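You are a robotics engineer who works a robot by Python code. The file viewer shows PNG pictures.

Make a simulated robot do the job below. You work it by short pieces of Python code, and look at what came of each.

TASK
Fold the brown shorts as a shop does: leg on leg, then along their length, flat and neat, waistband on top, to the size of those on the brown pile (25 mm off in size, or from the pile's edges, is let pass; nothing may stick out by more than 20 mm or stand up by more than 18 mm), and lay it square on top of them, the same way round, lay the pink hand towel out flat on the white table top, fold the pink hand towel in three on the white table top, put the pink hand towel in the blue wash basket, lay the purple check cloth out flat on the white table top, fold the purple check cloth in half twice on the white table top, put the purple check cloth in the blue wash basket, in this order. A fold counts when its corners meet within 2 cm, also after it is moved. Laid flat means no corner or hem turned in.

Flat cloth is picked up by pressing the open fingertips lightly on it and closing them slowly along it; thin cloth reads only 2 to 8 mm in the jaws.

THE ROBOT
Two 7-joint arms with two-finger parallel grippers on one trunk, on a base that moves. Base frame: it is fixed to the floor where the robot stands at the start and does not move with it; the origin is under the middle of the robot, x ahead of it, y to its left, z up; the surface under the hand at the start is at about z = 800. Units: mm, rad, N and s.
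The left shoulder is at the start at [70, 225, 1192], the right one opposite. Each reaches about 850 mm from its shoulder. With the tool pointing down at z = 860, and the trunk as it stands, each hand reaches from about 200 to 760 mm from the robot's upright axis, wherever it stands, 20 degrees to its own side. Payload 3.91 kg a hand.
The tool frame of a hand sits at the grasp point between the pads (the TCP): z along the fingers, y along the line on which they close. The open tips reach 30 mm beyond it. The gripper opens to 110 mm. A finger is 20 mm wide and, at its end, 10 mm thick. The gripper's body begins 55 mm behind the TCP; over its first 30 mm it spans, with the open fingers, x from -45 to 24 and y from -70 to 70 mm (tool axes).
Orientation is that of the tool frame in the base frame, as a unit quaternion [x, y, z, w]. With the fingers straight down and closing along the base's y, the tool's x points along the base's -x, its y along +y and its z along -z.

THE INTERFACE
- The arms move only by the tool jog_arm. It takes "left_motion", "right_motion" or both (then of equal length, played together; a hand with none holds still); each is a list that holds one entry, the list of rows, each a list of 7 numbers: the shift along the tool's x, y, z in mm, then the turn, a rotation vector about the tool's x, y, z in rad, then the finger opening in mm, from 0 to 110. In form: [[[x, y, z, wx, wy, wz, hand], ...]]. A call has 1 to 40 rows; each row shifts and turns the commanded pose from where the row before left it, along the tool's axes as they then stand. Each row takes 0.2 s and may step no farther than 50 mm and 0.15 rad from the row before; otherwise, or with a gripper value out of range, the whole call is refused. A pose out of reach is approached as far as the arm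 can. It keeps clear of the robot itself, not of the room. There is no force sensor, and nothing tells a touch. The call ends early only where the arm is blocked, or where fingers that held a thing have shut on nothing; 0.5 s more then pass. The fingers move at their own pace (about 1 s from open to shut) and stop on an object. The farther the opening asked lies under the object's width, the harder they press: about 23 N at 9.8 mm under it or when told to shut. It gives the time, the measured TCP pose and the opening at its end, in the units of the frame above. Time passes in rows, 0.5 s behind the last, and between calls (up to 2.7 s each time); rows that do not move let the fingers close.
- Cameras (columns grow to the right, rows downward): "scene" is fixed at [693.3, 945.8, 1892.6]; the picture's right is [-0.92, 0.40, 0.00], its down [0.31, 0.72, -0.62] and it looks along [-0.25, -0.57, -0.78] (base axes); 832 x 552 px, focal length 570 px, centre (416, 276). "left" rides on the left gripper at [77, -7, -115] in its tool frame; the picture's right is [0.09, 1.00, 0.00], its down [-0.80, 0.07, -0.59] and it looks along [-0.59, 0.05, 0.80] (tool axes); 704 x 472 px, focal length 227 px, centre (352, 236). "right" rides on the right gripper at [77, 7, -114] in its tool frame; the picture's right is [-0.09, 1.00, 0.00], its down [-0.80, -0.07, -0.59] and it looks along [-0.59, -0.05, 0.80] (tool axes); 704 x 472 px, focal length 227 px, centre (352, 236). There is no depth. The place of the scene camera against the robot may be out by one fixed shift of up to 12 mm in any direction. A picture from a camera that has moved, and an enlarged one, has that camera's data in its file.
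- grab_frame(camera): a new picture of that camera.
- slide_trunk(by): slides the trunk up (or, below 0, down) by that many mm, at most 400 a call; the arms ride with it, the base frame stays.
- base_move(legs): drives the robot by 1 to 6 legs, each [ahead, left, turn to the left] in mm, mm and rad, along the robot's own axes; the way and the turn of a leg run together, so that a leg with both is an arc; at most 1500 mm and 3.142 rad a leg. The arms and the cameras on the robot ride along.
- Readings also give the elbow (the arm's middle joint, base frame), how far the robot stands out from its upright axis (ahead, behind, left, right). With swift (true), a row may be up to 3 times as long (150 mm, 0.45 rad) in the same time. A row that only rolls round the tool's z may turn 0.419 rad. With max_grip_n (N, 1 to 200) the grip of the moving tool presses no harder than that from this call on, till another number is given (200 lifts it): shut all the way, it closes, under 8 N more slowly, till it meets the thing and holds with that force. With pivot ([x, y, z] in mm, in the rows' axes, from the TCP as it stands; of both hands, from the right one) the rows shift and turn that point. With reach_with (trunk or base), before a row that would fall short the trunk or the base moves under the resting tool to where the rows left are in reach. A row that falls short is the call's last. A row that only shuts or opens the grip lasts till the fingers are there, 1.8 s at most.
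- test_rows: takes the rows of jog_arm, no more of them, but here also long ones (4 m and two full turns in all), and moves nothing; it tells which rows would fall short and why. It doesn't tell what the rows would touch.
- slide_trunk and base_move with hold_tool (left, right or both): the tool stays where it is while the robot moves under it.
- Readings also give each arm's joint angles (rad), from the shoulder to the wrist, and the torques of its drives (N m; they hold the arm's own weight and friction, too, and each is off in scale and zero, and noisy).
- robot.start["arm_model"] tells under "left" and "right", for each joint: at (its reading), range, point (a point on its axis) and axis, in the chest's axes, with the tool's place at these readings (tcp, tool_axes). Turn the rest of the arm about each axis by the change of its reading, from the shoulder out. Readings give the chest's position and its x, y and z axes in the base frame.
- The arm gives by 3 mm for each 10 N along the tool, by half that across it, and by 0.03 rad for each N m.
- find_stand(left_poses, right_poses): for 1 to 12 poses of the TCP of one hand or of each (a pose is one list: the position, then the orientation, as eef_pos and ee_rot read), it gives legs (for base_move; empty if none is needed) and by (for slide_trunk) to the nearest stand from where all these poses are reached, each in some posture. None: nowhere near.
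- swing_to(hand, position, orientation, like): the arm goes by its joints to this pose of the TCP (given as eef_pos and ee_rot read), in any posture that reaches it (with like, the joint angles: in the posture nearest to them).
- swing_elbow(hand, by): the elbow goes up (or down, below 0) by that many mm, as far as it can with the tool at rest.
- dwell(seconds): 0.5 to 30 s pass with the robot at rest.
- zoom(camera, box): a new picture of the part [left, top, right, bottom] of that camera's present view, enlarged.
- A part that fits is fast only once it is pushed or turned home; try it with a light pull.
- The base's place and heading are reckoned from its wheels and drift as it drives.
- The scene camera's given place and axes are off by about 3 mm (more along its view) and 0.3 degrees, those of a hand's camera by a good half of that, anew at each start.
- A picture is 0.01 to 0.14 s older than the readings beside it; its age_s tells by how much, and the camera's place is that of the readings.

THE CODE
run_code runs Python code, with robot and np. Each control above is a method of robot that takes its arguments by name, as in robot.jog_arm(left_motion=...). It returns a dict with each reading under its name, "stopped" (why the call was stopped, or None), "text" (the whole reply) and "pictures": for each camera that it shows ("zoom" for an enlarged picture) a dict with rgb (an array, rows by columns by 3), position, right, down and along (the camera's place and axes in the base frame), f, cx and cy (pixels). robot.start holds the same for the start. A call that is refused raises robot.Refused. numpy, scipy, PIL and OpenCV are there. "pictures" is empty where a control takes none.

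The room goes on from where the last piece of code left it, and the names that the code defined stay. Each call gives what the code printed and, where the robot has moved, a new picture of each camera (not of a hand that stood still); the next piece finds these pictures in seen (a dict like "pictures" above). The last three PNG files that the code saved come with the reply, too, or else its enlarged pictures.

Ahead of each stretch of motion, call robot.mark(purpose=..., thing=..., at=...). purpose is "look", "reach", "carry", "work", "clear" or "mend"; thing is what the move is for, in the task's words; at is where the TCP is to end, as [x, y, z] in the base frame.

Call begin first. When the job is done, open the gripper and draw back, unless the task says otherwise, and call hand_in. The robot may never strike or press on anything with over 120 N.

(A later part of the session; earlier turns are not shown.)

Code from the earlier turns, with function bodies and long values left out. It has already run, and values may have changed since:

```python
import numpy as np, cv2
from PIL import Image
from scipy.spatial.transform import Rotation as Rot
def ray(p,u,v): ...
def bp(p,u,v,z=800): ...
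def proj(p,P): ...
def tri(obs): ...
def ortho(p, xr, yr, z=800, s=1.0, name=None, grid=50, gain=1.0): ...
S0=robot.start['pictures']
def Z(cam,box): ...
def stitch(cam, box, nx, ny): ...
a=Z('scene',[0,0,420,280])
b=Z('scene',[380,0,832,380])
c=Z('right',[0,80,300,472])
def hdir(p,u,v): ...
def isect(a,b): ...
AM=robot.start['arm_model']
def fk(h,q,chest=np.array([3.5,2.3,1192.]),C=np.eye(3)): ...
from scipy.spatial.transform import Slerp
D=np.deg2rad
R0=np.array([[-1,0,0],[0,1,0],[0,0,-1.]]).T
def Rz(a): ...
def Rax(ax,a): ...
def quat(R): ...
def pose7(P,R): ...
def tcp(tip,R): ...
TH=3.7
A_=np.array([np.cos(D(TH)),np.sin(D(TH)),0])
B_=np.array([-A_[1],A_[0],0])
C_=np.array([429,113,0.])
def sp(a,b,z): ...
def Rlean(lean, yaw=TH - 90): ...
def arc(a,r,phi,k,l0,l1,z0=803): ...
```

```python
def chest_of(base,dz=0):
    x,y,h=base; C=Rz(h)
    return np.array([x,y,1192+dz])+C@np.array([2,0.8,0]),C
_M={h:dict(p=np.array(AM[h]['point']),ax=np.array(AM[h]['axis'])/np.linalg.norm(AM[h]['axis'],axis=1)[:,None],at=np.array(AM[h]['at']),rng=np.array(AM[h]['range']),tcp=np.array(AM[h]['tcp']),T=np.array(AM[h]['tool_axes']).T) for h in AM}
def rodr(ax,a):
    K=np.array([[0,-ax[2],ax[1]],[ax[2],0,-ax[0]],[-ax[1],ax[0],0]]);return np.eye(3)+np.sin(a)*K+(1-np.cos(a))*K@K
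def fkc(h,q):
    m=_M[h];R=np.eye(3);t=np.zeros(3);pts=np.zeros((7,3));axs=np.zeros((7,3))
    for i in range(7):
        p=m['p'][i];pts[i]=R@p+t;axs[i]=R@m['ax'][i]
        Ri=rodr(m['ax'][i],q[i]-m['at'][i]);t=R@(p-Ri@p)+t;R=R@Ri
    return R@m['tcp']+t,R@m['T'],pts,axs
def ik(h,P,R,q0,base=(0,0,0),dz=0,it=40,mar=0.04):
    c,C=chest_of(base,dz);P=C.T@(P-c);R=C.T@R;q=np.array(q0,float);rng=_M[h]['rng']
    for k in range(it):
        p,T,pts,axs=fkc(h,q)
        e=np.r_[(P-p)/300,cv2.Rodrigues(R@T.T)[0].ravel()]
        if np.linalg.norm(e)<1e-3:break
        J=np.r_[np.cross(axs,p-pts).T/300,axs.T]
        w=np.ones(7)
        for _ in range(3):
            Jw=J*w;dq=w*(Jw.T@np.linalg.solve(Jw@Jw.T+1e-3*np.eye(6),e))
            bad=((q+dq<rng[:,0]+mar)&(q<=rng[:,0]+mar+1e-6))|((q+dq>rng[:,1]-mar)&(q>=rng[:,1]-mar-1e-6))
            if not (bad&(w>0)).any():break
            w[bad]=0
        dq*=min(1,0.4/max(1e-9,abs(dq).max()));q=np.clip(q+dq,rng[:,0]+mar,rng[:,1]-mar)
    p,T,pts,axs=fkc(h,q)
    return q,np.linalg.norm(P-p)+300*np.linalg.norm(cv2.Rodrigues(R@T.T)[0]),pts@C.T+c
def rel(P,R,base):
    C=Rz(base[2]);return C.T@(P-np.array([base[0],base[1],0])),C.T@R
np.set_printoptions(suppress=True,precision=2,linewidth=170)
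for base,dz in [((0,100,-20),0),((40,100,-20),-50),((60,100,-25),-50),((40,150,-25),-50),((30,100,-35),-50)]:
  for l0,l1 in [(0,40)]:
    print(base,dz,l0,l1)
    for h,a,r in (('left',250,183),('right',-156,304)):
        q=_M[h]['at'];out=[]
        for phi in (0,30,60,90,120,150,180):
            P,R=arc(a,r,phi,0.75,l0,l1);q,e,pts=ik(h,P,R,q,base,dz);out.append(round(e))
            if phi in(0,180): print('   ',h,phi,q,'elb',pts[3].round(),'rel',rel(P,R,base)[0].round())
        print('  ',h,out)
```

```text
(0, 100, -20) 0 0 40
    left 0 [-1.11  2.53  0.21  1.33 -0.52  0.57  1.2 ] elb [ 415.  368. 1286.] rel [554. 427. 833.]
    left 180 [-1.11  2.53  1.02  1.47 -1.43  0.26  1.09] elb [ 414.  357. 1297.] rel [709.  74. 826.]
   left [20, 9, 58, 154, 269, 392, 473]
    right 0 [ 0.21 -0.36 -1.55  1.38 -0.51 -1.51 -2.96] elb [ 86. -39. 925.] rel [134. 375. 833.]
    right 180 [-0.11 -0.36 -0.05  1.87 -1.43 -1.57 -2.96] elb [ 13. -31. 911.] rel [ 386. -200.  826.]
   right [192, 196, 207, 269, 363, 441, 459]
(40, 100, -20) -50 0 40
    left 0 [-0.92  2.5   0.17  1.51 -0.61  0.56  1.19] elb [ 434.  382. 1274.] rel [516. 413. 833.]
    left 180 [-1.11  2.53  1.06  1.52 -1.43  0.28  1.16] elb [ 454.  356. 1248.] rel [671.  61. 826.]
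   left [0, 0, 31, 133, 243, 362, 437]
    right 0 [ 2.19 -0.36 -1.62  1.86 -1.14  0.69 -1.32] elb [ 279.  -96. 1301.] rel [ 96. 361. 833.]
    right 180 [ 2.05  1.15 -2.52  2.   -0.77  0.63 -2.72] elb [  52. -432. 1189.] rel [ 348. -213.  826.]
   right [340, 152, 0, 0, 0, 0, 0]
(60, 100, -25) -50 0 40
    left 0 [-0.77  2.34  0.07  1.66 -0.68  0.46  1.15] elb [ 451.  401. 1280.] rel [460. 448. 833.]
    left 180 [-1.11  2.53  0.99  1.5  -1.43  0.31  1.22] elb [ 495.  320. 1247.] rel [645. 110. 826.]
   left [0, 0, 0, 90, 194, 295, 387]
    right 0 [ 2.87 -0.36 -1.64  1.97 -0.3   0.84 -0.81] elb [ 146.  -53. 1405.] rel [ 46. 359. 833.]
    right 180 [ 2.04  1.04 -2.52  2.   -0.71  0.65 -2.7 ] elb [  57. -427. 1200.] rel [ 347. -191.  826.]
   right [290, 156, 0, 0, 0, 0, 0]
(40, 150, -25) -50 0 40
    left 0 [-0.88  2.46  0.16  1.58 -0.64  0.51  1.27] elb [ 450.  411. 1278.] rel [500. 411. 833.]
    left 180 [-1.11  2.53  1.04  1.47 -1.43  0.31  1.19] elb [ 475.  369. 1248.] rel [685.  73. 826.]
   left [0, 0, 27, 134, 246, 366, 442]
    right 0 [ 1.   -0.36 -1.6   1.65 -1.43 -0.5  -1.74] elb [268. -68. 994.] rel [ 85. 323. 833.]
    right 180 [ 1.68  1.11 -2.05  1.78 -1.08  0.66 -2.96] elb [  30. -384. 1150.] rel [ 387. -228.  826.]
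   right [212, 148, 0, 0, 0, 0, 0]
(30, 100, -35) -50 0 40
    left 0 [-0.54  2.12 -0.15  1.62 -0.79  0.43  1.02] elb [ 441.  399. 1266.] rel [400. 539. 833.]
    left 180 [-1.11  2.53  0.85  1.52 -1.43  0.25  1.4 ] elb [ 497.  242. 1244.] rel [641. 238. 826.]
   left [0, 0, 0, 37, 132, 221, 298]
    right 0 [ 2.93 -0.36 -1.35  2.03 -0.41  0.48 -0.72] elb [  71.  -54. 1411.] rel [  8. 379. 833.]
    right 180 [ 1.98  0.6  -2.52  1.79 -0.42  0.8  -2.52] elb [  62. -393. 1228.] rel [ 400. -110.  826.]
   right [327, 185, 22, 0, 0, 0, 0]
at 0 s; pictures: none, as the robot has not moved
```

```python
from scipy.optimize import least_squares
import time
def ik(h,P,R,q0,base=(0,0,0),dz=0,mar=0.04,reg=0.0):
    c,C=chest_of(base,dz);P=C.T@(P-c);R=C.T@R;rng=_M[h]['rng'];lo=rng[:,0]+mar;hi=rng[:,1]-mar
    q0=np.clip(np.array(q0,float),lo+1e-4,hi-1e-4);cache={}
    def f(q):
        p,T,pts,axs=fkc(h,q);cache['J']=np.r_[np.cross(axs,p-pts).T/300,axs.T,np.eye(7)*(reg+1e-3)]
        return np.r_[(p-P)/300,cv2.Rodrigues(T@R.T)[0].ravel(),(q-q0)*(reg+1e-3)]
    def J(q):
        f(q);return cache['J']
    s=least_squares(f,q0,J,bounds=(lo,hi),max_nfev=40,xtol=1e-4,ftol=1e-5)
    q=s.x;p,T,pts,axs=fkc(h,q)
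    return q,np.linalg.norm(P-p)+300*np.linalg.norm(cv2.Rodrigues(R@T.T)[0]),pts@C.T+c
rs=np.random.RandomState(0)
def ikall(h,P,R,base=(0,0,0),dz=0,n=14):
    rng=_M[h]['rng'];out=[]
    for i in range(n):
        q0=_M[h]['at'] if i==0 else rs.uniform(rng[:,0],rng[:,1])
        out.append(ik(h,P,R,q0,base,dz))
    return sorted(out,key=lambda o:o[1])
t=time.time()
for base in [(0,0,0),(40,100,-20),(40,-50,-25)]:
  for h,a,r in (('left',250,183),('right',-156,304)):
    for phi in (0,180):
        P,R=arc(a,r,phi,0.75,0,40);o=ikall(h,P,R,base,-50)
        print(base,h,phi,rel(P,R,base)[0].round())
        for q,e,pts in o[:4]:print('     ',round(e),q,pts[3].round())
print(time.time()-t)
```

```text
(0, 0, 0) left 0 [667. 312. 833.]
      0 [ 0.96  0.14  0.23  0.74 -0.67 -1.75 -1.09] [323. 270. 990.]
      0 [ 0.91  0.12  0.16  0.84 -0.29 -1.77 -1.41] [315. 262. 975.]
      0 [ 1.27  0.27 -0.11  0.22 -1.21 -1.37 -0.53] [ 351.  302. 1077.]
      0 [ 1.6   0.18 -2.51  0.4  -1.13  0.85  0.47] [ 366.  266. 1138.]
(0, 0, 0) left 180 [692. -73. 826.]
      149 [ 1.09 -0.36 -0.77  0.48 -0.09 -1.8  -0.86] [ 320.  105. 1029.]
      149 [ 1.09 -0.36 -0.77  0.48 -0.09 -1.8  -0.86] [ 320.  105. 1029.]
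      149 [ 1.09 -0.36 -0.77  0.48 -0.1  -1.8  -0.86] [ 320.  105. 1029.]
      149 [ 1.09 -0.36 -0.77  0.48 -0.1  -1.8  -0.86] [ 320.  105. 1029.]
(0, 0, 0) right 0 [254. 406. 833.]
      220 [ 0.19 -0.36 -1.32  1.52  0.06 -1.65  2.8 ] [ 127. -102.  875.]
      220 [ 0.19 -0.36 -1.32  1.52  0.06 -1.65  2.8 ] [ 127. -102.  875.]
      220 [ 0.19 -0.36 -1.32  1.52  0.06 -1.65  2.8 ] [ 127. -102.  875.]
      220 [ 0.19 -0.36 -1.32  1.52  0.06 -1.65  2.8 ] [ 127. -102.  875.]
(0, 0, 0) right 180 [ 294. -220.  826.]
      0 [ 0.7   1.63 -1.15  2.27 -0.83  0.35 -2.58] [  76. -527. 1146.]
      0 [ 1.93 -0.15  2.36  2.21  1.43  0.16 -1.92] [ 353. -196. 1236.]
      0 [ 1.69  1.63 -2.11  2.27 -0.9   0.34 -2.6 ] [  70. -527. 1131.]
      0 [-0.09  1.72 -0.42  2.28 -0.7   0.38 -2.54] [  90. -524. 1175.]
(40, 100, -20) left 0 [516. 413. 833.]
      0 [-0.92  2.53  0.13  1.52 -0.57  0.57  1.22] [ 434.  376. 1278.]
      0 [ 1.93 -0.09  2.28  1.45  0.94  0.43  2.18] [ 445.  177. 1236.]
      0 [ 1.56  1.03 -1.71  1.32 -1.43  0.03  0.7 ] [ 426.  461. 1138.]
      0 [ 1.56  1.03 -1.71  1.32 -1.43  0.03  0.7 ] [ 426.  461. 1138.]
(40, 100, -20) left 180 [671.  61. 826.]
      78 [ 1.26 -0.35 -0.59  0.12 -0.   -1.81 -0.77] [ 395.   87. 1073.]
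      78 [ 1.26 -0.35 -0.59  0.12 -0.   -1.81 -0.77] [ 395.   87. 1074.]
      78 [ 1.26 -0.35 -0.59  0.12 -0.   -1.81 -0.77] [ 395.   87. 1073.]
      78 [ 1.26 -0.35 -0.59  0.12 -0.   -1.81 -0.77] [ 395.   87. 1074.]
(40, 100, -20) right 0 [ 96. 361. 833.]
      149 [ 0.03 -0.36 -1.53  1.6   0.03 -1.78  2.66] [ 79. -22. 869.]
      149 [ 0.03 -0.36 -1.53  1.6   0.04 -1.78  2.66] [ 79. -22. 869.]
      149 [ 0.03 -0.36 -1.53  1.6   0.03 -1.78  2.66] [ 78. -22. 869.]
      174 [-0.03 -0.36 -1.43  1.59 -0.69 -1.74 -2.96] [ 66. -18. 869.]
(40, 100, -20) right 180 [ 348. -213.  826.]
      0 [ 1.29  1.28 -1.59  1.96 -1.16  0.5  -2.87] [  27. -435. 1112.]
      0 [-0.81  2.53 -0.06  2.04  0.12  0.72 -2.34] [ 146. -365. 1295.]
      0 [ 2.06  1.15 -2.53  2.   -0.77  0.63 -2.72] [  53. -432. 1189.]
      0 [ 1.93 -0.21  2.41  1.91  1.43  0.36 -1.84] [ 309. -186. 1234.]
(40, -50, -25) left 0 [415. 593. 833.]
      0 [-0.7   2.12 -0.09  1.39 -0.77  0.55  0.74] [ 409.  307. 1250.]
      0 [ 1.53  1.39 -1.68  1.2  -1.43  0.05  0.31] [ 387.  356. 1138.]
      0 [ 1.53  1.39 -1.68  1.2  -1.43  0.05  0.31] [ 387.  356. 1138.]
      0 [-0.7   2.14 -0.11  1.39 -0.74  0.56  0.75] [ 410.  304. 1253.]
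(40, -50, -25) left 180 [600. 255. 826.]
      0 [ 1.23 -0.23  2.34  0.07 -1.17  1.81  1.16] [ 422.  -41. 1032.]
      0 [ 1.17 -0.15 -0.96  0.09  1.17 -1.97 -1.98] [ 420.  -49. 1039.]
      0 [ 1.17 -0.15 -0.96  0.09  1.17 -1.97 -1.98] [ 420.  -49. 1039.]
      0 [ 1.66 -0.34  2.53  0.79  0.45  1.35  2.61] [ 418.  -79. 1154.]
(40, -50, -25) right 0 [  1. 504. 833.]
      311 [-0.08 -0.36 -1.65  1.51  0.04 -1.48  2.67] [  38. -161.  870.]
      311 [-0.08 -0.36 -1.65  1.51  0.03 -1.48  2.68] [  38. -161.  870.]
      311 [-0.08 -0.36 -1.65  1.51  0.03 -1.48  2.67] [  38. -161.  870.]
      311 [-0.08 -0.36 -1.65  1.51  0.03 -1.48  2.67] [  38. -161.  870.]
(40, -50, -25) right 180 [302. -46. 826.]
      0 [ 2.    0.63 -2.53  2.17 -0.27  0.39 -2.2 ] [ 148. -534. 1232.]
      0 [ 1.43  0.9  -1.81  2.14 -0.87  0.28 -2.42] [  93. -570. 1109.]
      4 [-1.11  2.53  0.58  2.18 -0.24  0.39 -2.19] [ 147. -531. 1239.]
      4 [-1.11  2.53  0.58  2.18 -0.24  0.39 -2.19] [ 147. -531. 1239.]
1.753392219543457
at 0 s; pictures: none, as the robot has not moved
```

```python
QL=[_M['left']['at'],[0.96,0.14,0.23,0.74,-0.67,-1.75,-1.09],[1.9,-0.1,2.3,1.4,0.9,0.4,2.2],[1.5,1.0,-1.7,1.3,-1.3,0,0.7],[1.9,0,-2.3,1.4,-0.9,0.4,0.7]]
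QR=[_M['right']['at'],[2.19,-0.3,-1.62,1.86,-1.14,0.69,-1.32],[0.2,-0.3,-1.3,1.5,0,-1.6,2.6],[1.3,1.28,-1.6,1.96,-1.16,0.5,-2.6],[1.93,-0.15,2.36,2.2,1.4,0.16,-1.9],[0.2,-0.3,-1.3,1.5,0,-1.6,-2.6]]
def best(h,P,R,base,dz=0):
    return min([ik(h,P,R,q,base,dz) for q in (QL if h=='left' else QR)],key=lambda o:o[1])
for phi,lean,ys in ((0,0,(200,250,300,350,400)),(180,35,(100,50,0,-50,-100,-150))):
  print('phi',phi)
  for bx in (0,50):
    for hd in (0,-10,-20,-30,-40):
        row=[]
        for by in ys:
            base=(bx,by,hd)
            row.append('%3d/%3d'%(best('left',*arc(250,183,phi,0.75,0,lean),base,-30)[1],best('right',*arc(-156,304,phi,0.75,0,lean),base,-30)[1]))
        print(bx,hd,' '.join('y%d:%s'%(y,r) for y,r in zip(ys,row)))
```

```text
phi 0
0 0 y200:  0/ 10 y250:  0/  0 y300:  0/  0 y350: 10/  0 y400: 49/  0
0 -10 y200:  0/ 27 y250:  0/ 18 y300:  0/  0 y350:  0/  0 y400:  0/  0
0 -20 y200:  0/ 57 y250:  0/ 11 y300:  0/ 24 y350:  0/  0 y400:  0/  0
0 -30 y200:  0/ 80 y250:  0/ 34 y300:  0/ 16 y350:  0/ 28 y400:  0/  0
0 -40 y200:  0/ 96 y250:  0/ 54 y300:  0/ 15 y350:  0/ 21 y400:  0/ 26
50 0 y200:  0/ 17 y250:  0/ 10 y300:  0/  0 y350:  0/  0 y400: 19/  0
50 -10 y200:  0/ 13 y250:  0/ 26 y300:  0/  7 y350:  0/  0 y400:  0/  0
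50 -20 y200:  0/ 34 y250:  0/ 19 y300:  0/ 31 y350:  0/  0 y400:  0/  0
50 -30 y200:  0/ 51 y250:  0/ 13 y300:  0/ 27 y350:  0/ 34 y400:  0/  0
50 -40 y200:  0/ 62 y250:  0/ 19 y300:  0/ 22 y350:  0/ 32 y400:  0/ 21
phi 180
0 0 y100:227/  0 y50:182/  0 y0:139/  0 y-50:102/  0 y-100: 71/  0 y-150: 47/  0
0 -10 y100:155/  0 y50:114/  0 y0: 80/  0 y-50: 50/  0 y-100: 24/  0 y-150:  1/  0
0 -20 y100:102/  0 y50: 66/  0 y0: 34/  0 y-50:  5/  0 y-100:  0/  0 y-150:  0/  0
0 -30 y100: 55/  0 y50: 21/  0 y0:  0/  0 y-50:  0/  0 y-100:  0/  0 y-150:  0/  0
0 -40 y100: 11/  0 y50:  0/  0 y0:  0/  0 y-50:  0/  0 y-100:  0/  0 y-150:  0/  0
50 0 y100:194/  0 y50:145/  0 y0:100/  0 y-50: 58/  0 y-100: 22/  0 y-150:  0/  0
50 -10 y100:119/  0 y50: 74/  0 y0: 34/  0 y-50:  2/  0 y-100:  0/  0 y-150:  0/  0
50 -20 y100: 59/  0 y50: 22/  0 y0:  0/  0 y-50:  0/  0 y-100:  1/  0 y-150: 13/  0
50 -30 y100: 13/  0 y50:  0/  0 y0:  0/  0 y-50:  0/  0 y-100:  0/  0 y-150:  0/  0
50 -40 y100:  0/  0 y50:  0/  0 y0:  0/  0 y-50:  0/  0 y-100:  0/  0 y-150:  0/  0
at 0 s; pictures: none, as the robot has not moved
```

```python
ST={'r':robot.start}
def cur(h):
    r=ST['r'];return np.array(r[h+'_eef_pos'],float),Rot.from_quat(r[h+'_ee_rot']).as_matrix()
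def rows_from(P,R,poses):
    rows=[]
    for (Q,S,g) in poses:
        d=R.T@(np.asarray(Q,float)-P);w=Rot.from_matrix(R.T@S).as_rotvec()
        rows.append([float(x) for x in list(d)+list(w)+[g]]);P,R=np.asarray(Q,float),S
    return rows
def curbase():
    b=ST['r']['robot x, y, heading'];return (b[0],b[1],np.rad2deg(b[2]))
def emu(P,R,base):
    p,r=rel(np.asarray(P,float),R,base);cb=curbase();C=Rz(cb[2])
    return C@p+np.array([cb[0],cb[1],0]),C@r
def test(L=None,Rr=None,base=None,dz=0):
    kw={}
    for h,ps in (('left',L),('right',Rr)):
        if ps is None: continue
        out=[]
        for it in ps:
            P,R=it[0],it[1];b=it[3] if len(it)>3 else base
            if b is not None: P,R=emu(P,R,b)
            out.append((P-np.array([0,0,dz]),R,it[2] if len(it)>2 else 40))
        kw[h+'_motion']=[rows_from(*cur(h),out)]
    try:
        r=robot.test_rows(**kw);return r['text']
    except robot.Refused as e: return 'REFUSED '+str(e)
def lp(a,b,z,lean):
    R=Rlean(lean);return tcp(sp(a,b,z),R),R
for S in [(0,400,-35),(0,400,-25),(0,380,-15),(0,300,-10)]:
    L=[lp(258,183,900,-40),lp(258,183,800,-40),lp(258,130,905,-30)]
    Rr=[lp(-156,304,900,0),lp(-156,304,800,0),lp(-156,190,1005,15)]
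    print(S,'\n both',test(L,Rr,S),'\n left',test(L,None,S))
```

```text
(0, 400, -35) 
 both left hand would fall short: row 2 (row 2: joint 1 at its end (1 is at the shoulder); short by 21.0 mm and 0.0 rad; another posture of the arm reaches the last pose; with reach_with the robot looks for a place from which the rows are in reach)
right hand would fall short: row 1, 2 (row 1: the arm would meet the robot's body; short by 73.0 mm and 0.192 rad; another posture of the arm reaches the last pose; with reach_with the robot looks for a place from which the rows are in reach) 
 left left hand would fall short: row 2 (row 2: joint 1 at its end (1 is at the shoulder); short by 21.0 mm and 0.0 rad; another posture of the arm reaches the last pose; with reach_with the robot looks for a place from which the rows are in reach)
(0, 400, -25) 
 both left hand would fall short: row 2, 3 (row 2: joint 1, 2 at its end (1 is at the shoulder); short by 74.0 mm and 0.0 rad; another posture of the arm reaches the last pose; with reach_with the robot looks for a place from which the rows are in reach) 
 left left hand would fall short: row 2, 3 (row 2: joint 1, 2 at its end (1 is at the shoulder); short by 74.0 mm and 0.0 rad; another posture of the arm reaches the last pose; with reach_with the robot looks for a place from which the rows are in reach)
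(0, 380, -15) 
 both left hand would fall short: row 1, 2, 3 (row 1: joint 1, 2 at its end (1 is at the shoulder); short by 40.0 mm and 0.122 rad; another posture of the arm reaches the last pose; with reach_with the robot looks for a place from which the rows are in reach) 
 left left hand would fall short: row 1, 2, 3 (row 1: joint 1, 2 at its end (1 is at the shoulder); short by 40.0 mm and 0.122 rad; another posture of the arm reaches the last pose; with reach_with the robot looks for a place from which the rows are in reach)
(0, 300, -10) 
 both left hand would fall short: row 1, 2, 3 (row 1: joint 1, 2 at its end (1 is at the shoulder); short by 34.0 mm and 0.105 rad; another posture of the arm reaches the last pose; with reach_with the robot looks for a place from which the rows are in reach)
right hand would fall short: row 1 (row 1: the arm would meet the robot's body; short by 40.0 mm and 0.175 rad; another posture of the arm reaches the last pose; with reach_with the robot looks for a place from which the rows are in reach) 
 left left hand would fall short: row 1, 2, 3 (row 1: joint 1, 2 at its end (1 is at the shoulder); short by 34.0 mm and 0.105 rad; another posture of the arm reaches the last pose; with reach_with the robot looks for a place from which the rows are in reach)
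at 0 s; pictures: scene
```

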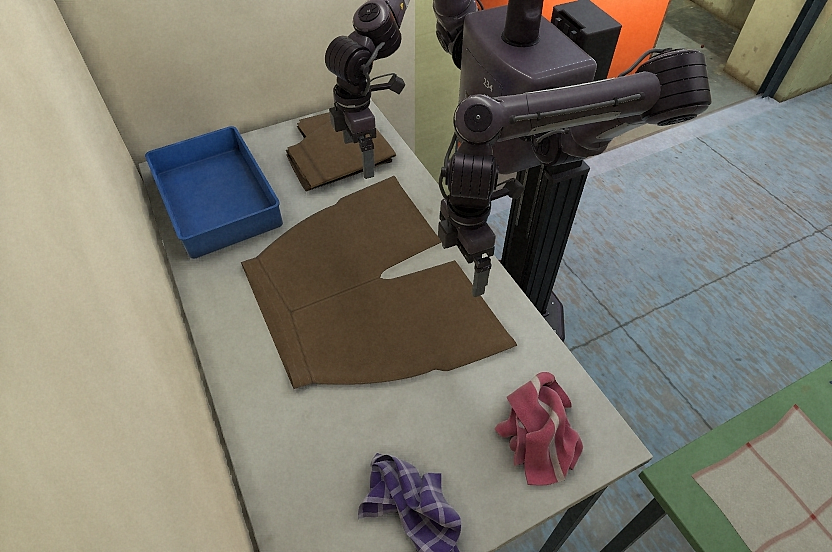

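```python
def short(t): 
    import re
    return re.sub(r'; with reach_with[^)]*','',t).replace('(1 is at the shoulder)','')
for S,E in [((0,150,25),(0,-150,25)),((0,150,30),(0,-150,30)),((0,120,30),(0,-180,30)),((0,120,28),(0,-200,20)),((-20,120,35),(-20,-200,30))]:
  for dz in (0,-80):
    L=[lp(-156,308,900,-35)+(40,S),lp(-156,308,800,-35)+(40,S),lp(-156,160,1005,-25)+(0,S),lp(-156,-220,950,-5)+(0,E),lp(-156,-294,815,5)+(0,E)]
    Rr=[lp(258,185,900,0)+(40,S),lp(258,185,800,0)+(40,S),lp(258,150,895,10)+(0,S),lp(258,-155,880,35)+(0,E),lp(258,-173,815,50)+(0,E)]
    print(S,E,dz,'\n',short(test(L,Rr,None,dz)))
```

```text
(0, 150, 25) (0, -150, 25) 0 
 left hand would fall short: row 4, 5 (row 4: joint 1, 2 at its end ; short by 91.0 mm and 0.297 rad; no clear posture reaches the last pose from here; it does with the base -71.0 mm ahead and -71.0 to the left; it does with the tool turned by [-0.244, -0.105, -0.017] rad about the base axes)
right hand would fall short: row 1, 2, 3 (row 1: joint 3 at its end ; short by 14.0 mm and 0.07 rad; another posture of the arm reaches the last pose)
(0, 150, 25) (0, -150, 25) -80 
 left hand would fall short: row 4, 5 (row 4: joint 2 at its end ; short by 87.0 mm and 0.279 rad; no clear posture reaches the last pose from here; it does with the base 0.0 mm ahead and -100.0 to the left; it does with the tool turned by [-0.244, 0.087, 0.0] rad about the base axes)
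right hand would fall short: row 1, 2 (row 1: joint 3 at its end ; short by 29.0 mm and 0.157 rad; another posture of the arm reaches the last pose)
(0, 150, 30) (0, -150, 30) 0 
 left hand would fall short: row 4, 5 (row 4: joint 1, 2 at its end ; short by 108.0 mm and 0.349 rad; no clear posture reaches the last pose from here; it does with the base -71.0 mm ahead and -71.0 to the left; it does with the tool turned by [-0.489, -0.175, -0.035] rad about the base axes)
(0, 150, 30) (0, -150, 30) -80 
 left hand would fall short: row 4, 5 (row 4: joint 2 at its end ; short by 105.0 mm and 0.332 rad; no clear posture reaches the last pose from here; it does with the base 0.0 mm ahead and -100.0 to the left; it does with the tool turned by [-0.471, 0.227, 0.0] rad about the base axes)
(0, 120, 30) (0, -180, 30) 0 
 left hand would fall short: row 4, 5 (row 4: joint 1, 2 at its end ; short by 93.0 mm and 0.297 rad; no clear posture reaches the last pose from here; it does with the base -71.0 mm ahead and -71.0 to the left; it does with the tool turned by [-0.087, 0.244, 0.017] rad about the base axes)
right hand would fall short: row 1, 2 (row 1: joint 3 at its end ; short by 8.0 mm and 0.035 rad; another posture of the arm reaches the last pose)
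(0, 120, 30) (0, -180, 30) -80 
 left hand would fall short: row 4, 5 (row 4: joint 2 at its end ; short by 90.0 mm and 0.297 rad; no clear posture reaches the last pose from here; it does with the base 0.0 mm ahead and -100.0 to the left; it does with the tool turned by [-0.244, -0.087, -0.017] rad about the base axes)
right hand would fall short: row 1, 2 (row 1: joint 3 at its end ; short by 25.0 mm and 0.14 rad; another posture of the arm reaches the last pose)
(0, 120, 28) (0, -200, 20) 0 
 left hand would fall short: row 4, 5 (row 4: joint 1, 2 at its end ; short by 43.0 mm and 0.262 rad; another posture of the arm reaches the last pose)
right hand would fall short: row 1, 2, 3 (row 1: joint 3 at its end ; short by 19.0 mm and 0.087 rad; another posture of the arm reaches the last pose)
(0, 120, 28) (0, -200, 20) -80 
 left hand would fall short: row 4, 5 (row 4: joint 2 at its end ; short by 40.0 mm and 0.244 rad; another posture of the arm reaches the last pose)
right hand would fall short: row 1, 2 (row 1: joint 3 at its end ; short by 34.0 mm and 0.192 rad; another posture of the arm reaches the last pose)
(-20, 120, 35) (-20, -200, 30) 0 
 left hand would fall short: row 2, 3, 4, 5 (row 2: joint 1, 2 at its end ; short by 33.0 mm and 0.0 rad; no clear posture reaches the last pose from here; it does with the base -71.0 mm ahead and -71.0 to the left; it does with the tool turned by [-0.244, -0.087, -0.017] rad about the base axes)
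right hand would fall short: row 2 (row 2: joint 3 at its end ; short by 56.0 mm and 0.0 rad; another posture of the arm reaches the last pose)
(-20, 120, 35) (-20, -200, 30) -80 
 left hand would fall short: row 3, 4, 5 (row 3: joint 1, 2 at its end ; short by 39.0 mm and 0.035 rad; no clear posture reaches the last pose from here; it does with the base 0.0 mm ahead and -100.0 to the left; it does with the tool turned by [-0.244, -0.087, -0.017] rad about the base axes)
right hand would fall short: row 1, 2 (row 1: joint 3 at its end ; short by 19.0 mm and 0.087 rad; another posture of the arm reaches the last pose)
at 0 s; pictures: scene
```

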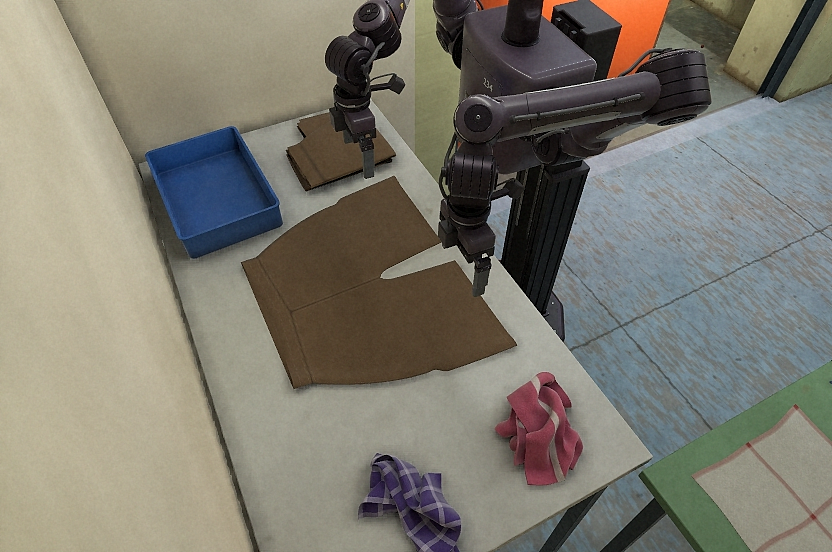

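```python
def segd(p1,p2,q1,q2):
    t=np.linspace(0,1,25)[:,None];A=p1+(p2-p1)*t;B=q1+(q2-q1)*t
    return np.linalg.norm(A[:,None]-B[None],axis=2).min()
def armd(pl,Pl,pr,Pr):
    l=[pl[1],pl[3],pl[4],pl[5],Pl];r=[pr[1],pr[3],pr[4],pr[5],Pr]
    return min(segd(l[i],l[i+1],r[j],r[j+1]) for i in range(4) for j in range(4))
S=(0,390,-20);E=(30,20,-20)
seqL=[lp(258,186,880,-35)+(40,S),lp(258,186,800,-35)+(40,S),lp(240,45,945,-30)+(0,S),lp(240,45,945,-30)+(0,E),lp(240,-173,815,15)+(0,E)]
seqR=[lp(-156,304,880,0)+(40,S),lp(-156,304,800,0)+(40,S),lp(-136,-40,1025,25)+(0,S),lp(-136,-40,1025,25)+(0,E),lp(-136,-294,815,55)+(0,E)]
print(short(test(None,seqR)))
for q0 in ([1.6,0.6,-1.9,1.3,-1.2,0,0.5],[1.9,0.2,-2.3,1.3,-0.9,0,0.5],[1.3,0.8,-1.4,1.3,-1.2,0,0.5]):
    ql=q0;qr=[2.3,-0.2,-1.7,1.9,-1.0,0.7,-1.3]
    for l,r in zip(seqL,seqR):
        ql,el,pl=ik('left',l[0],l[1],ql,l[3],reg=0.01);qr,er,pr=ik('right',r[0],r[1],qr,r[3],reg=0.01)
        print(round(el),ql,pl[3].round(),'|',round(er),qr,pr[3].round(),'gap',round(armd(pl,l[0],pr,r[0])))
    print()
```

```text
every row is in reach
0 [ 1.42  0.67 -1.54  1.1  -1.    0.33  0.9 ] [ 430.  653. 1158.] | 0 [ 2.15 -0.29 -1.92  2.01 -0.87  0.3  -1.25] [ 248.  168. 1341.] gap 197
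0 [ 1.3   0.6  -1.58  0.96 -0.87  0.35  0.83] [ 428.  634. 1124.] | 0 [ 1.88 -0.36 -2.07  1.9  -0.91  0.1  -1.34] [ 277.  178. 1267.] gap 206
0 [ 1.61  0.19 -1.64  0.7  -1.12  0.37  1.03] [ 433.  508. 1204.] | 0 [ 2.48  1.03 -2.32  2.02 -1.2   0.79 -2.56] [   8. -120. 1314.] gap 401
0 [ 1.64  1.21 -1.63  1.39 -1.27  0.45  0.67] [ 382.  421. 1201.] | 0 [ 2.12  0.2  -1.65  2.15 -0.81  0.41 -1.35] [ 242. -342. 1346.] gap 237
19 [ 1.51 -0.19 -2.53  0.35 -1.34  0.71  1.01] [ 422.   45. 1159.] | 0 [ 1.66  0.95 -2.36  1.87 -0.4   0.71 -2.57] [ 111. -502. 1194.] gap 390

0 [ 1.6   0.67 -1.88  1.16 -0.77  0.47  1.09] [ 432.  653. 1194.] | 0 [ 2.15 -0.29 -1.92  2.01 -0.87  0.3  -1.25] [ 248.  168. 1341.] gap 197
0 [ 1.44  0.6  -1.91  1.03 -0.64  0.47  1.05] [ 433.  634. 1154.] | 0 [ 1.88 -0.36 -2.07  1.9  -0.91  0.1  -1.34] [ 277.  178. 1267.] gap 209
0 [ 1.71  0.21 -1.92  0.82 -0.91  0.54  1.25] [ 433.  516. 1229.] | 0 [ 2.48  1.03 -2.32  2.02 -1.2   0.79 -2.56] [   8. -120. 1314.] gap 401
0 [ 1.91  1.19 -2.    1.43 -1.13  0.55  0.75] [ 379.  421. 1228.] | 0 [ 2.12  0.2  -1.65  2.15 -0.81  0.41 -1.35] [ 242. -342. 1346.] gap 237
19 [ 1.51 -0.18 -2.53  0.35 -1.34  0.71  1.01] [ 422.   45. 1159.] | 0 [ 1.66  0.95 -2.36  1.87 -0.4   0.71 -2.57] [ 111. -502. 1194.] gap 390

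0 [ 1.28  0.64 -1.25  1.03 -1.16  0.18  0.76] [ 426.  646. 1129.] | 0 [ 2.15 -0.29 -1.92  2.01 -0.87  0.3  -1.25] [ 248.  168. 1341.] gap 196
0 [ 1.18  0.57 -1.3   0.9  -1.03  0.2   0.66] [ 421.  629. 1099.] | 0 [ 1.88 -0.36 -2.07  1.9  -0.91  0.1  -1.34] [ 277.  178. 1267.] gap 202
0 [ 1.53  0.15 -1.38  0.6  -1.25  0.17  0.86] [ 431.  499. 1186.] | 0 [ 2.48  1.03 -2.32  2.02 -1.2   0.79 -2.56] [   8. -120. 1314.] gap 401
0 [ 1.42  1.19 -1.31  1.36 -1.38  0.36  0.62] [ 384.  418. 1179.] | 0 [ 2.12  0.2  -1.65  2.15 -0.81  0.41 -1.35] [ 242. -342. 1346.] gap 237
19 [ 1.51 -0.19 -2.53  0.35 -1.34  0.71  1.01] [ 422.   44. 1159.] | 0 [ 1.66  0.95 -2.36  1.87 -0.4   0.71 -2.57] [ 111. -502. 1194.] gap 390
at 0 s; pictures: scene
```

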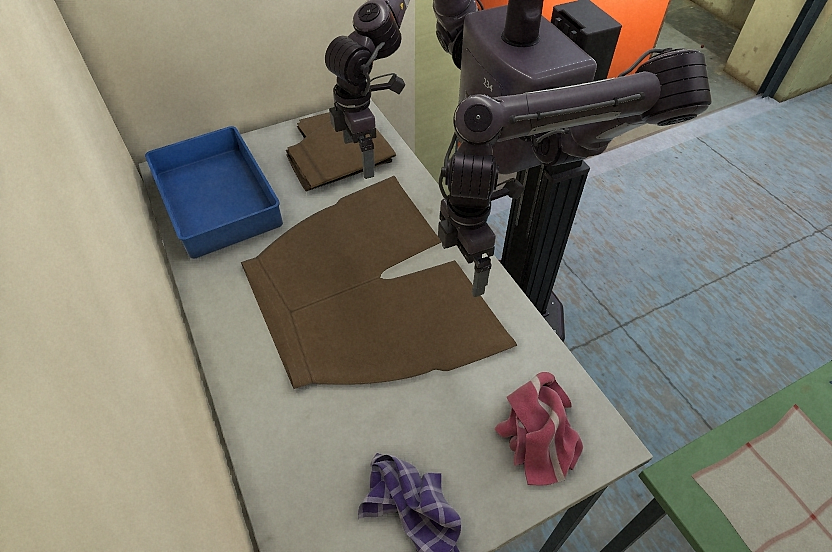

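```python
def upd(r,quiet=False):
    ST['r']={**ST['r'],**{k:v for k,v in r.items() if k!='pictures'}}
    if not quiet:
        s=ST['r']
        print('t',s['clock'],'stopped:',r.get('stopped'),'base',np.round(curbase(),1),'chest z',s['chest position'][2])
        for h in ('left','right'):
            P,R=cur(h);print(' ',h,'tip',(P+30*R[:,2]).round(1),'g',s[h+'_gripper_width'],'elb',s[h+'_elbow'],'q',s[h+'_joint angles'])
    return r
def leg_to(x,y,hd):
    cb=curbase();th=D(hd-cb[2]);d=Rz(-cb[2]-np.rad2deg(th)/2)@np.array([x-cb[0],y-cb[1],0])
    if abs(th)>1e-6:d=d/(np.sin(th/2)/(th/2))
    return [float(d[0]),float(d[1]),float(th)]
def goto(x,y,hd,**kw):
    return upd(robot.base_move(legs=[leg_to(x,y,hd)],**kw))
robot.mark(purpose='reach',thing='brown shorts',at=[float(v) for v in lp(258,186,800,-35)[0]])
r=goto(0,390,-20)
print(r['text'])
```

```text
t 3.4 stopped: None base [ -0.5 386.7 -19.5] chest z 1192.0
  left tip [ 478.2  630.1 1106.4] g 110.2 elb [205.0, 765.0, 1418.0] q [0.113, 2.416, 0.061, 2.025, -1.288, 0.826, 2.126]
  right tip [ 433.5  289.5 1126.5] g 110.2 elb [120.0, 159.0, 1463.1] q [2.772, -0.12, -2.353, 1.602, -0.457, 1.155, -2.784]
clock: 3.4
left_eef_pos: [478.3, 630.1, 1136.4]
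left_ee_rot: [0.172, 0.985, -0.001, -0.001]
left_gripper_width: 110.2
left_joint angles: [0.113, 2.416, 0.061, 2.025, -1.288, 0.826, 2.126]
left_joint torques: [5.86, 9.16, 5.62, -4.72, 0.07, 0.12, 0.0]
left_elbow: [205.0, 765.0, 1418.0]
right_eef_pos: [433.6, 289.5, 1156.5]
right_ee_rot: [0.172, 0.985, -0.001, -0.001]
right_gripper_width: 110.2
right_joint angles: [2.772, -0.12, -2.353, 1.602, -0.457, 1.155, -2.784]
right_joint torques: [15.6, 10.81, 1.41, -7.82, 0.0, -0.1, -0.07]
right_elbow: [120.0, 159.0, 1463.1]
trunk travel left (down, up): [-687.0, 253.0]
robot x, y, heading: [-0.5, 386.7, -0.341]
stands out: [490.0, 260.0, 500.0, 280.0]
chest position: [5.0, 389.6, 1192.0]
chest axes: [[0.9408, -0.339, -0.003], [0.339, 0.9408, -0.0022], [0.0035, 0.001, 1.0]]
at 3 s; pictures: scene, right, left
```

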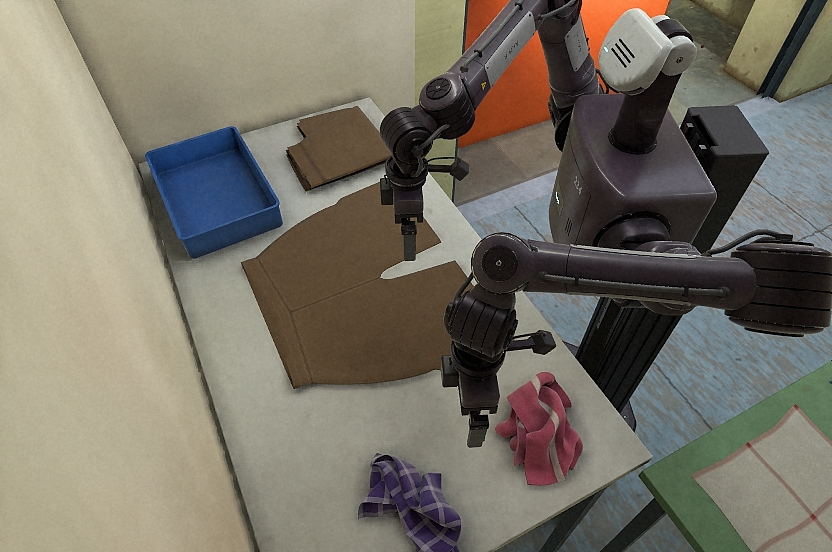

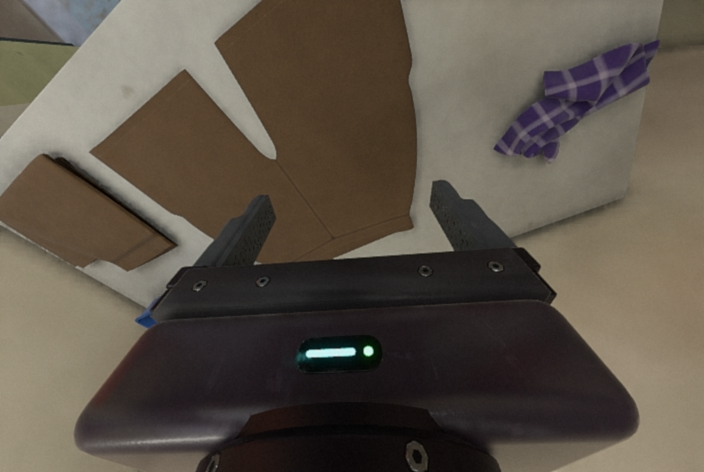

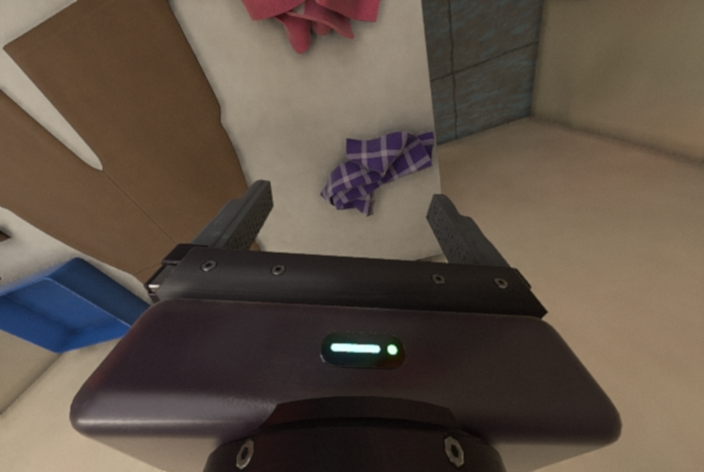

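```python
pileS=Z('scene',[280,95,410,195])
ortho(pileS,(150,560),(-620,-180),z=825,s=2,name='o1.png',gain=1.5)
for n,(u,v) in dict(crotch=(276,160),hemLi=(215,43),hemRi=(186,70),hemRo=(90,152),waistL=(413,228)).items(): print(n,bp(seen['right'],u,v,803).round(1))
for n,(u,v) in dict(crotch=(102,169),hemLi=(4,48)).items(): print(n,bp(seen['left'],u,v,803).round(1))
ortho(seen['right'],(180,780),(-260,460),z=803,s=1.5,name='o2.png',gain=1.5)
pr=Z('right',[0,130,210,290])
ortho(pr,(150,560),(-620,-180),z=825,s=2,name='o3.png',gain=1.5)
```

```text
crotch [435.1 115.9 803. ]
hemLi [243.1 139.  803. ]
hemRi [248.7  69.4 803. ]
hemRo [ 263.8 -215.6  803. ]
waistL [718.4 325.  803. ]
crotch [430.4 119.2 803. ]
hemLi [241.1 141.6 803. ]
at 3 s; pictures: o1.png, o2.png, o3.png
```

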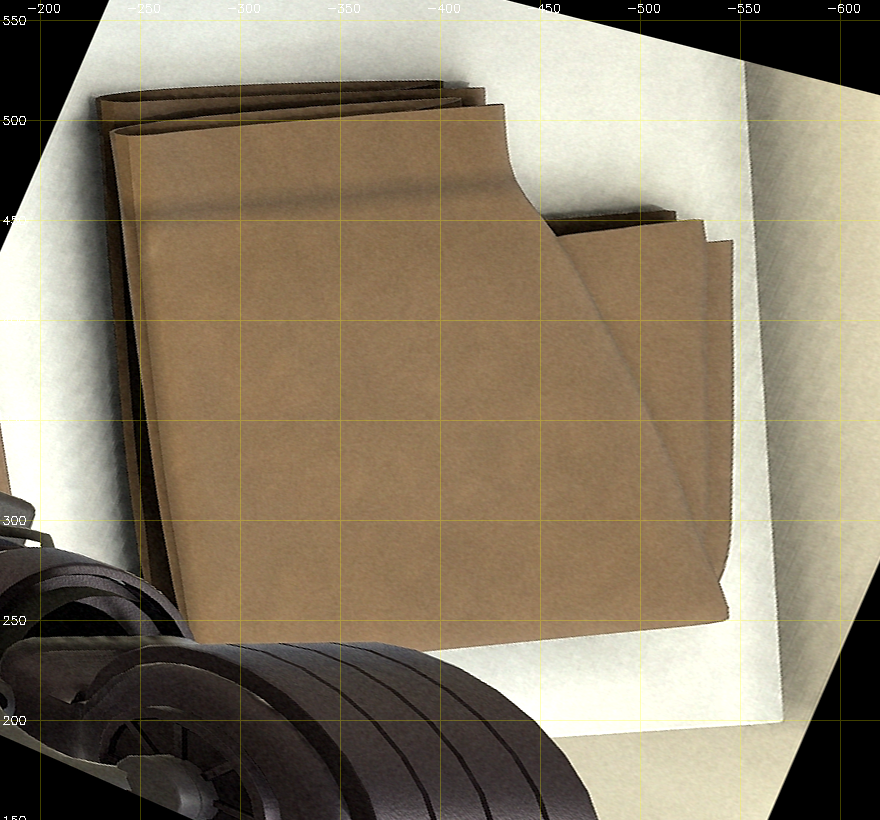

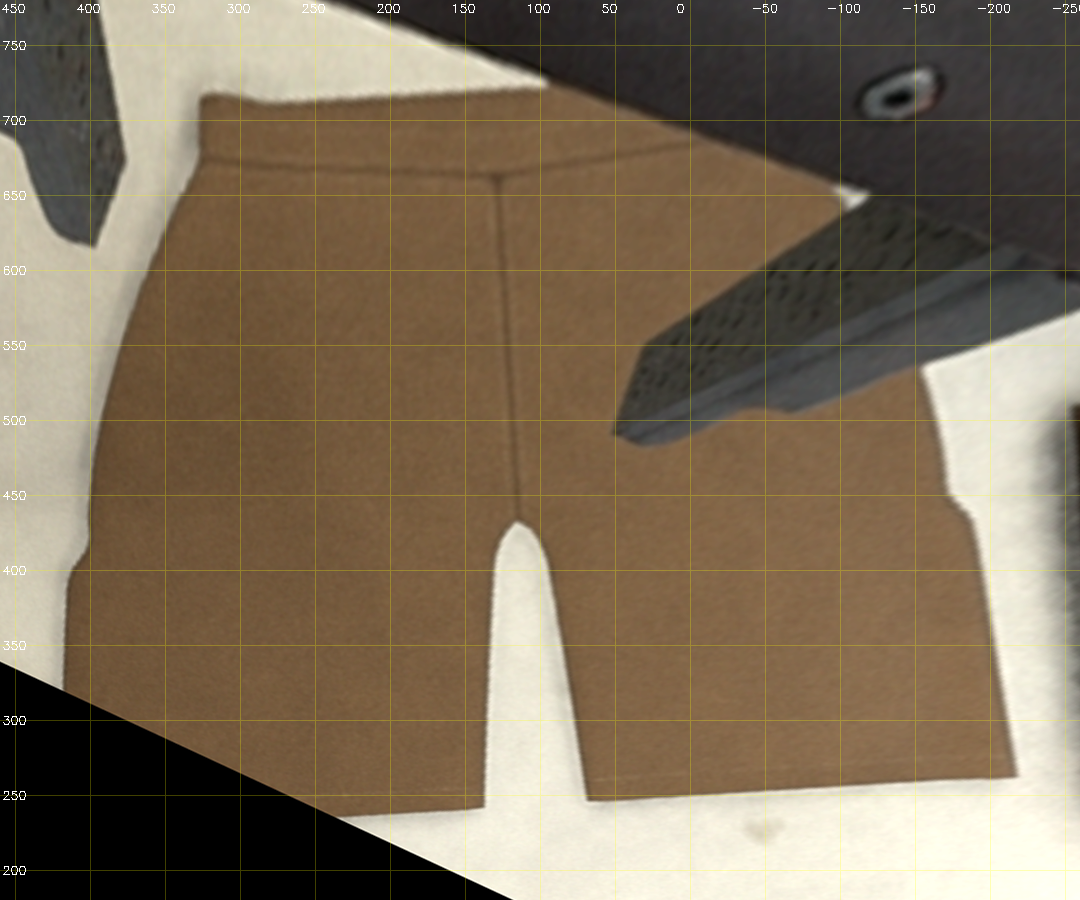

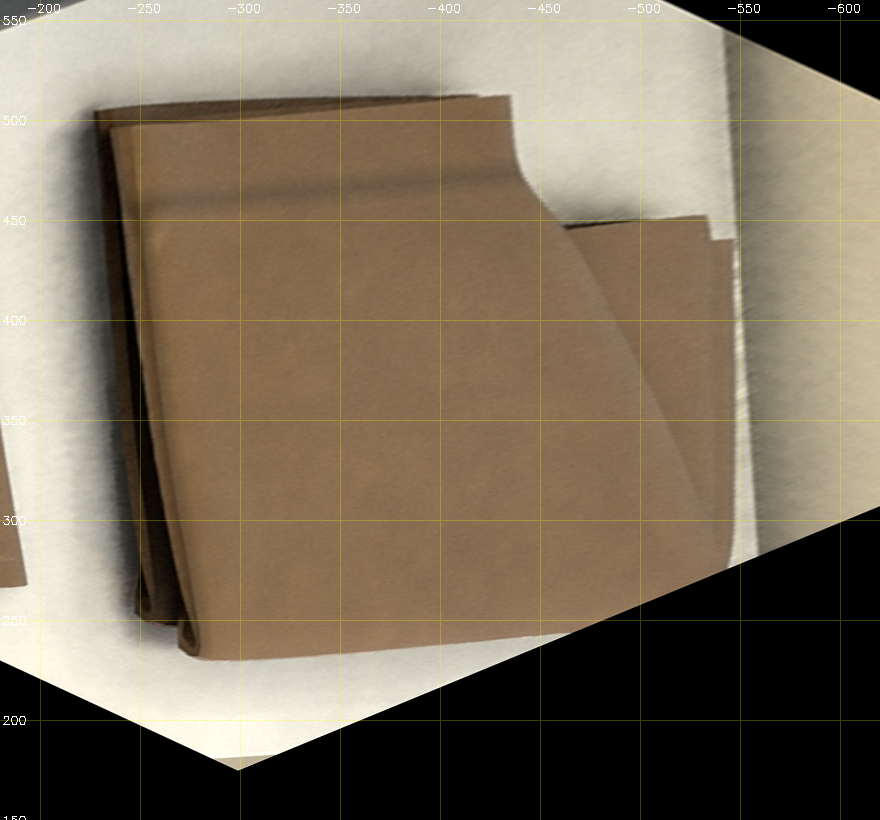

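```python
CMD={}
def interp(P0,R0_,g0,P1,R1,g1,n,ease=False):
    sl=Slerp([0,1],Rot.from_matrix([R0_,R1]));out=[]
    for i in range(1,n+1):
        t=i/n
        if ease: t=0.5*t+0.5*(3*t*t-2*t**3)
        out.append((P0+(P1-P0)*t,sl(t).as_matrix(),g0+(g1-g0)*t))
    return out
def nsteps(P0,Ra,P1,Rb,v,w=0.11):
    return max(1,int(np.ceil(max(np.linalg.norm(P1-P0)/v,np.linalg.norm(Rot.from_matrix(Ra.T@Rb).as_rotvec())/w))))
GR={'left':110.,'right':110.}
def start_pose(h):
    return CMD[h] if h in CMD else cur(h)
def play(L=None,Rr=None,dry=False,quiet=False,**kw):
    # L,Rr: lists of (P,R,g), one per row
    args={}
    for h,ps in (('left',L),('right',Rr)):
        if ps is not None: args[h+'_motion']=[rows_from(*start_pose(h),ps)]
    if dry: return short(robot.test_rows(**args)['text'])
    r=robot.jog_arm(**args,**kw);upd(r,quiet)
    for h,ps in (('left',L),('right',Rr)):
        if ps is not None:
            GR[h]=ps[-1][2];P,R=cur(h)
            if not quiet: print('   ',h,'err',(P-ps[-1][0]).round(1),np.rad2deg(Rot.from_matrix(R@ps[-1][1].T).as_rotvec()).round(1))
    if r.get('stopped'): print(r['text'][:600])
    return r
def path(h,wps,v=35,w=0.11):
    # wps: (P,R,g[,n])
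    P,R=start_pose(h);g=GR[h];out=[]
    for wp in wps:
        n=wp[3] if len(wp)>3 else nsteps(P,R,wp[0],wp[1],v,w)
        out+=interp(P,R,g,np.asarray(wp[0],float),wp[1],wp[2],n);P,R,g=np.asarray(wp[0],float),wp[1],wp[2]
    return out
C_=np.array([432,115,0.])
PL,RL=lp(258,186,875,-35)
robot.mark(purpose='reach',thing='brown shorts',at=[float(v) for v in PL])
upd(robot.swing_to(hand='left',position=[float(v) for v in PL],orientation=[float(v) for v in quat(RL)],like=[1.55,0.65,-1.8,1.15,-0.85,0.45,1.0]))
PR,RR=lp(-156,306,870,0)
pr_=path('right',[(PR,RR,42)],v=35)
print(len(pr_),play(None,pr_,dry=True))
```

```text
t 8.1 stopped: None base [ -0.6 386.7 -19.5] chest z 1190.6
  left tip [677.4 318.1 875. ] g 110.2 elb [431.0, 661.0, 1175.0] q [1.517, 0.695, -1.717, 1.168, -0.878, 0.394, 1.002]
  right tip [ 433.3  289.4 1126.6] g 110.2 elb [119.0, 159.0, 1463.0] q [2.779, -0.119, -2.349, 1.604, -0.459, 1.159, -2.782]
11 every row is in reach
at 8 s; pictures: scene, left
```

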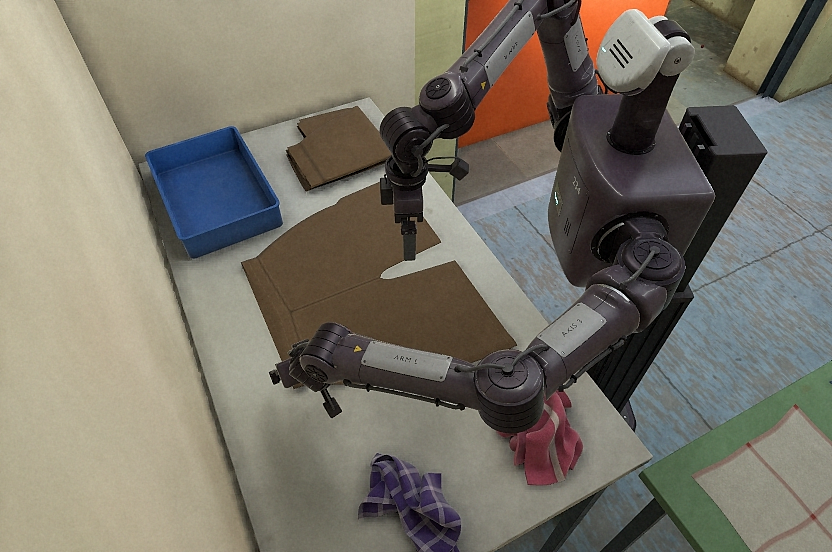

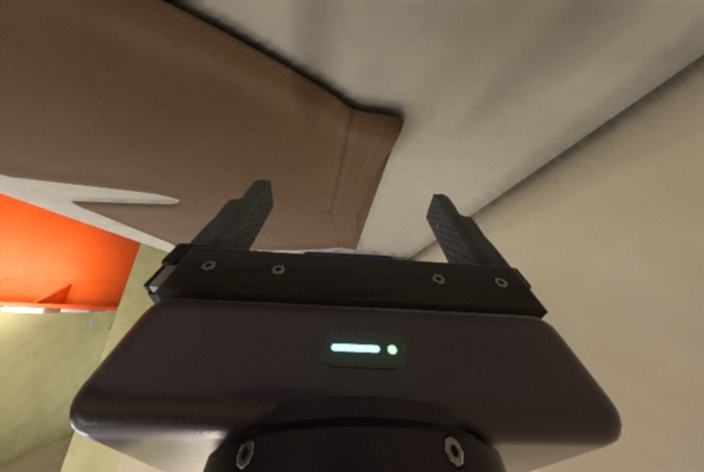

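```python
robot.mark(purpose='reach',thing='brown shorts',at=[float(v) for v in PR])
pl_=path('left',[(*lp(258,186,850,-35),42,len(pr_))])
r=play(pl_,pr_)
zl1=Z('left',[230,60,470,220]); zr1=Z('right',[230,40,470,200])
```

```text
t 12.3 stopped: None base [ -0.6 386.7 -19.5] chest z 1192.5
  left tip [677.7 316.3 850.4] g 42.1 elb [433.0, 651.0, 1165.0] q [1.471, 0.661, -1.73, 1.108, -0.846, 0.41, 0.972]
  right tip [255.3 409.4 871.2] g 42.1 elb [279.0, 145.0, 1276.0] q [1.883, -0.241, -1.815, 1.977, -1.161, 0.148, -1.342]
    left err [ 0.6 -0.9  0.4] [-0.1  0.4 -0.4]
    right err [-1.4 -0.9  1.2] [ 0.  -0.2  0.2]
at 12 s; pictures: scene, right, left, 049_zoom.png, 050_zoom.png
```

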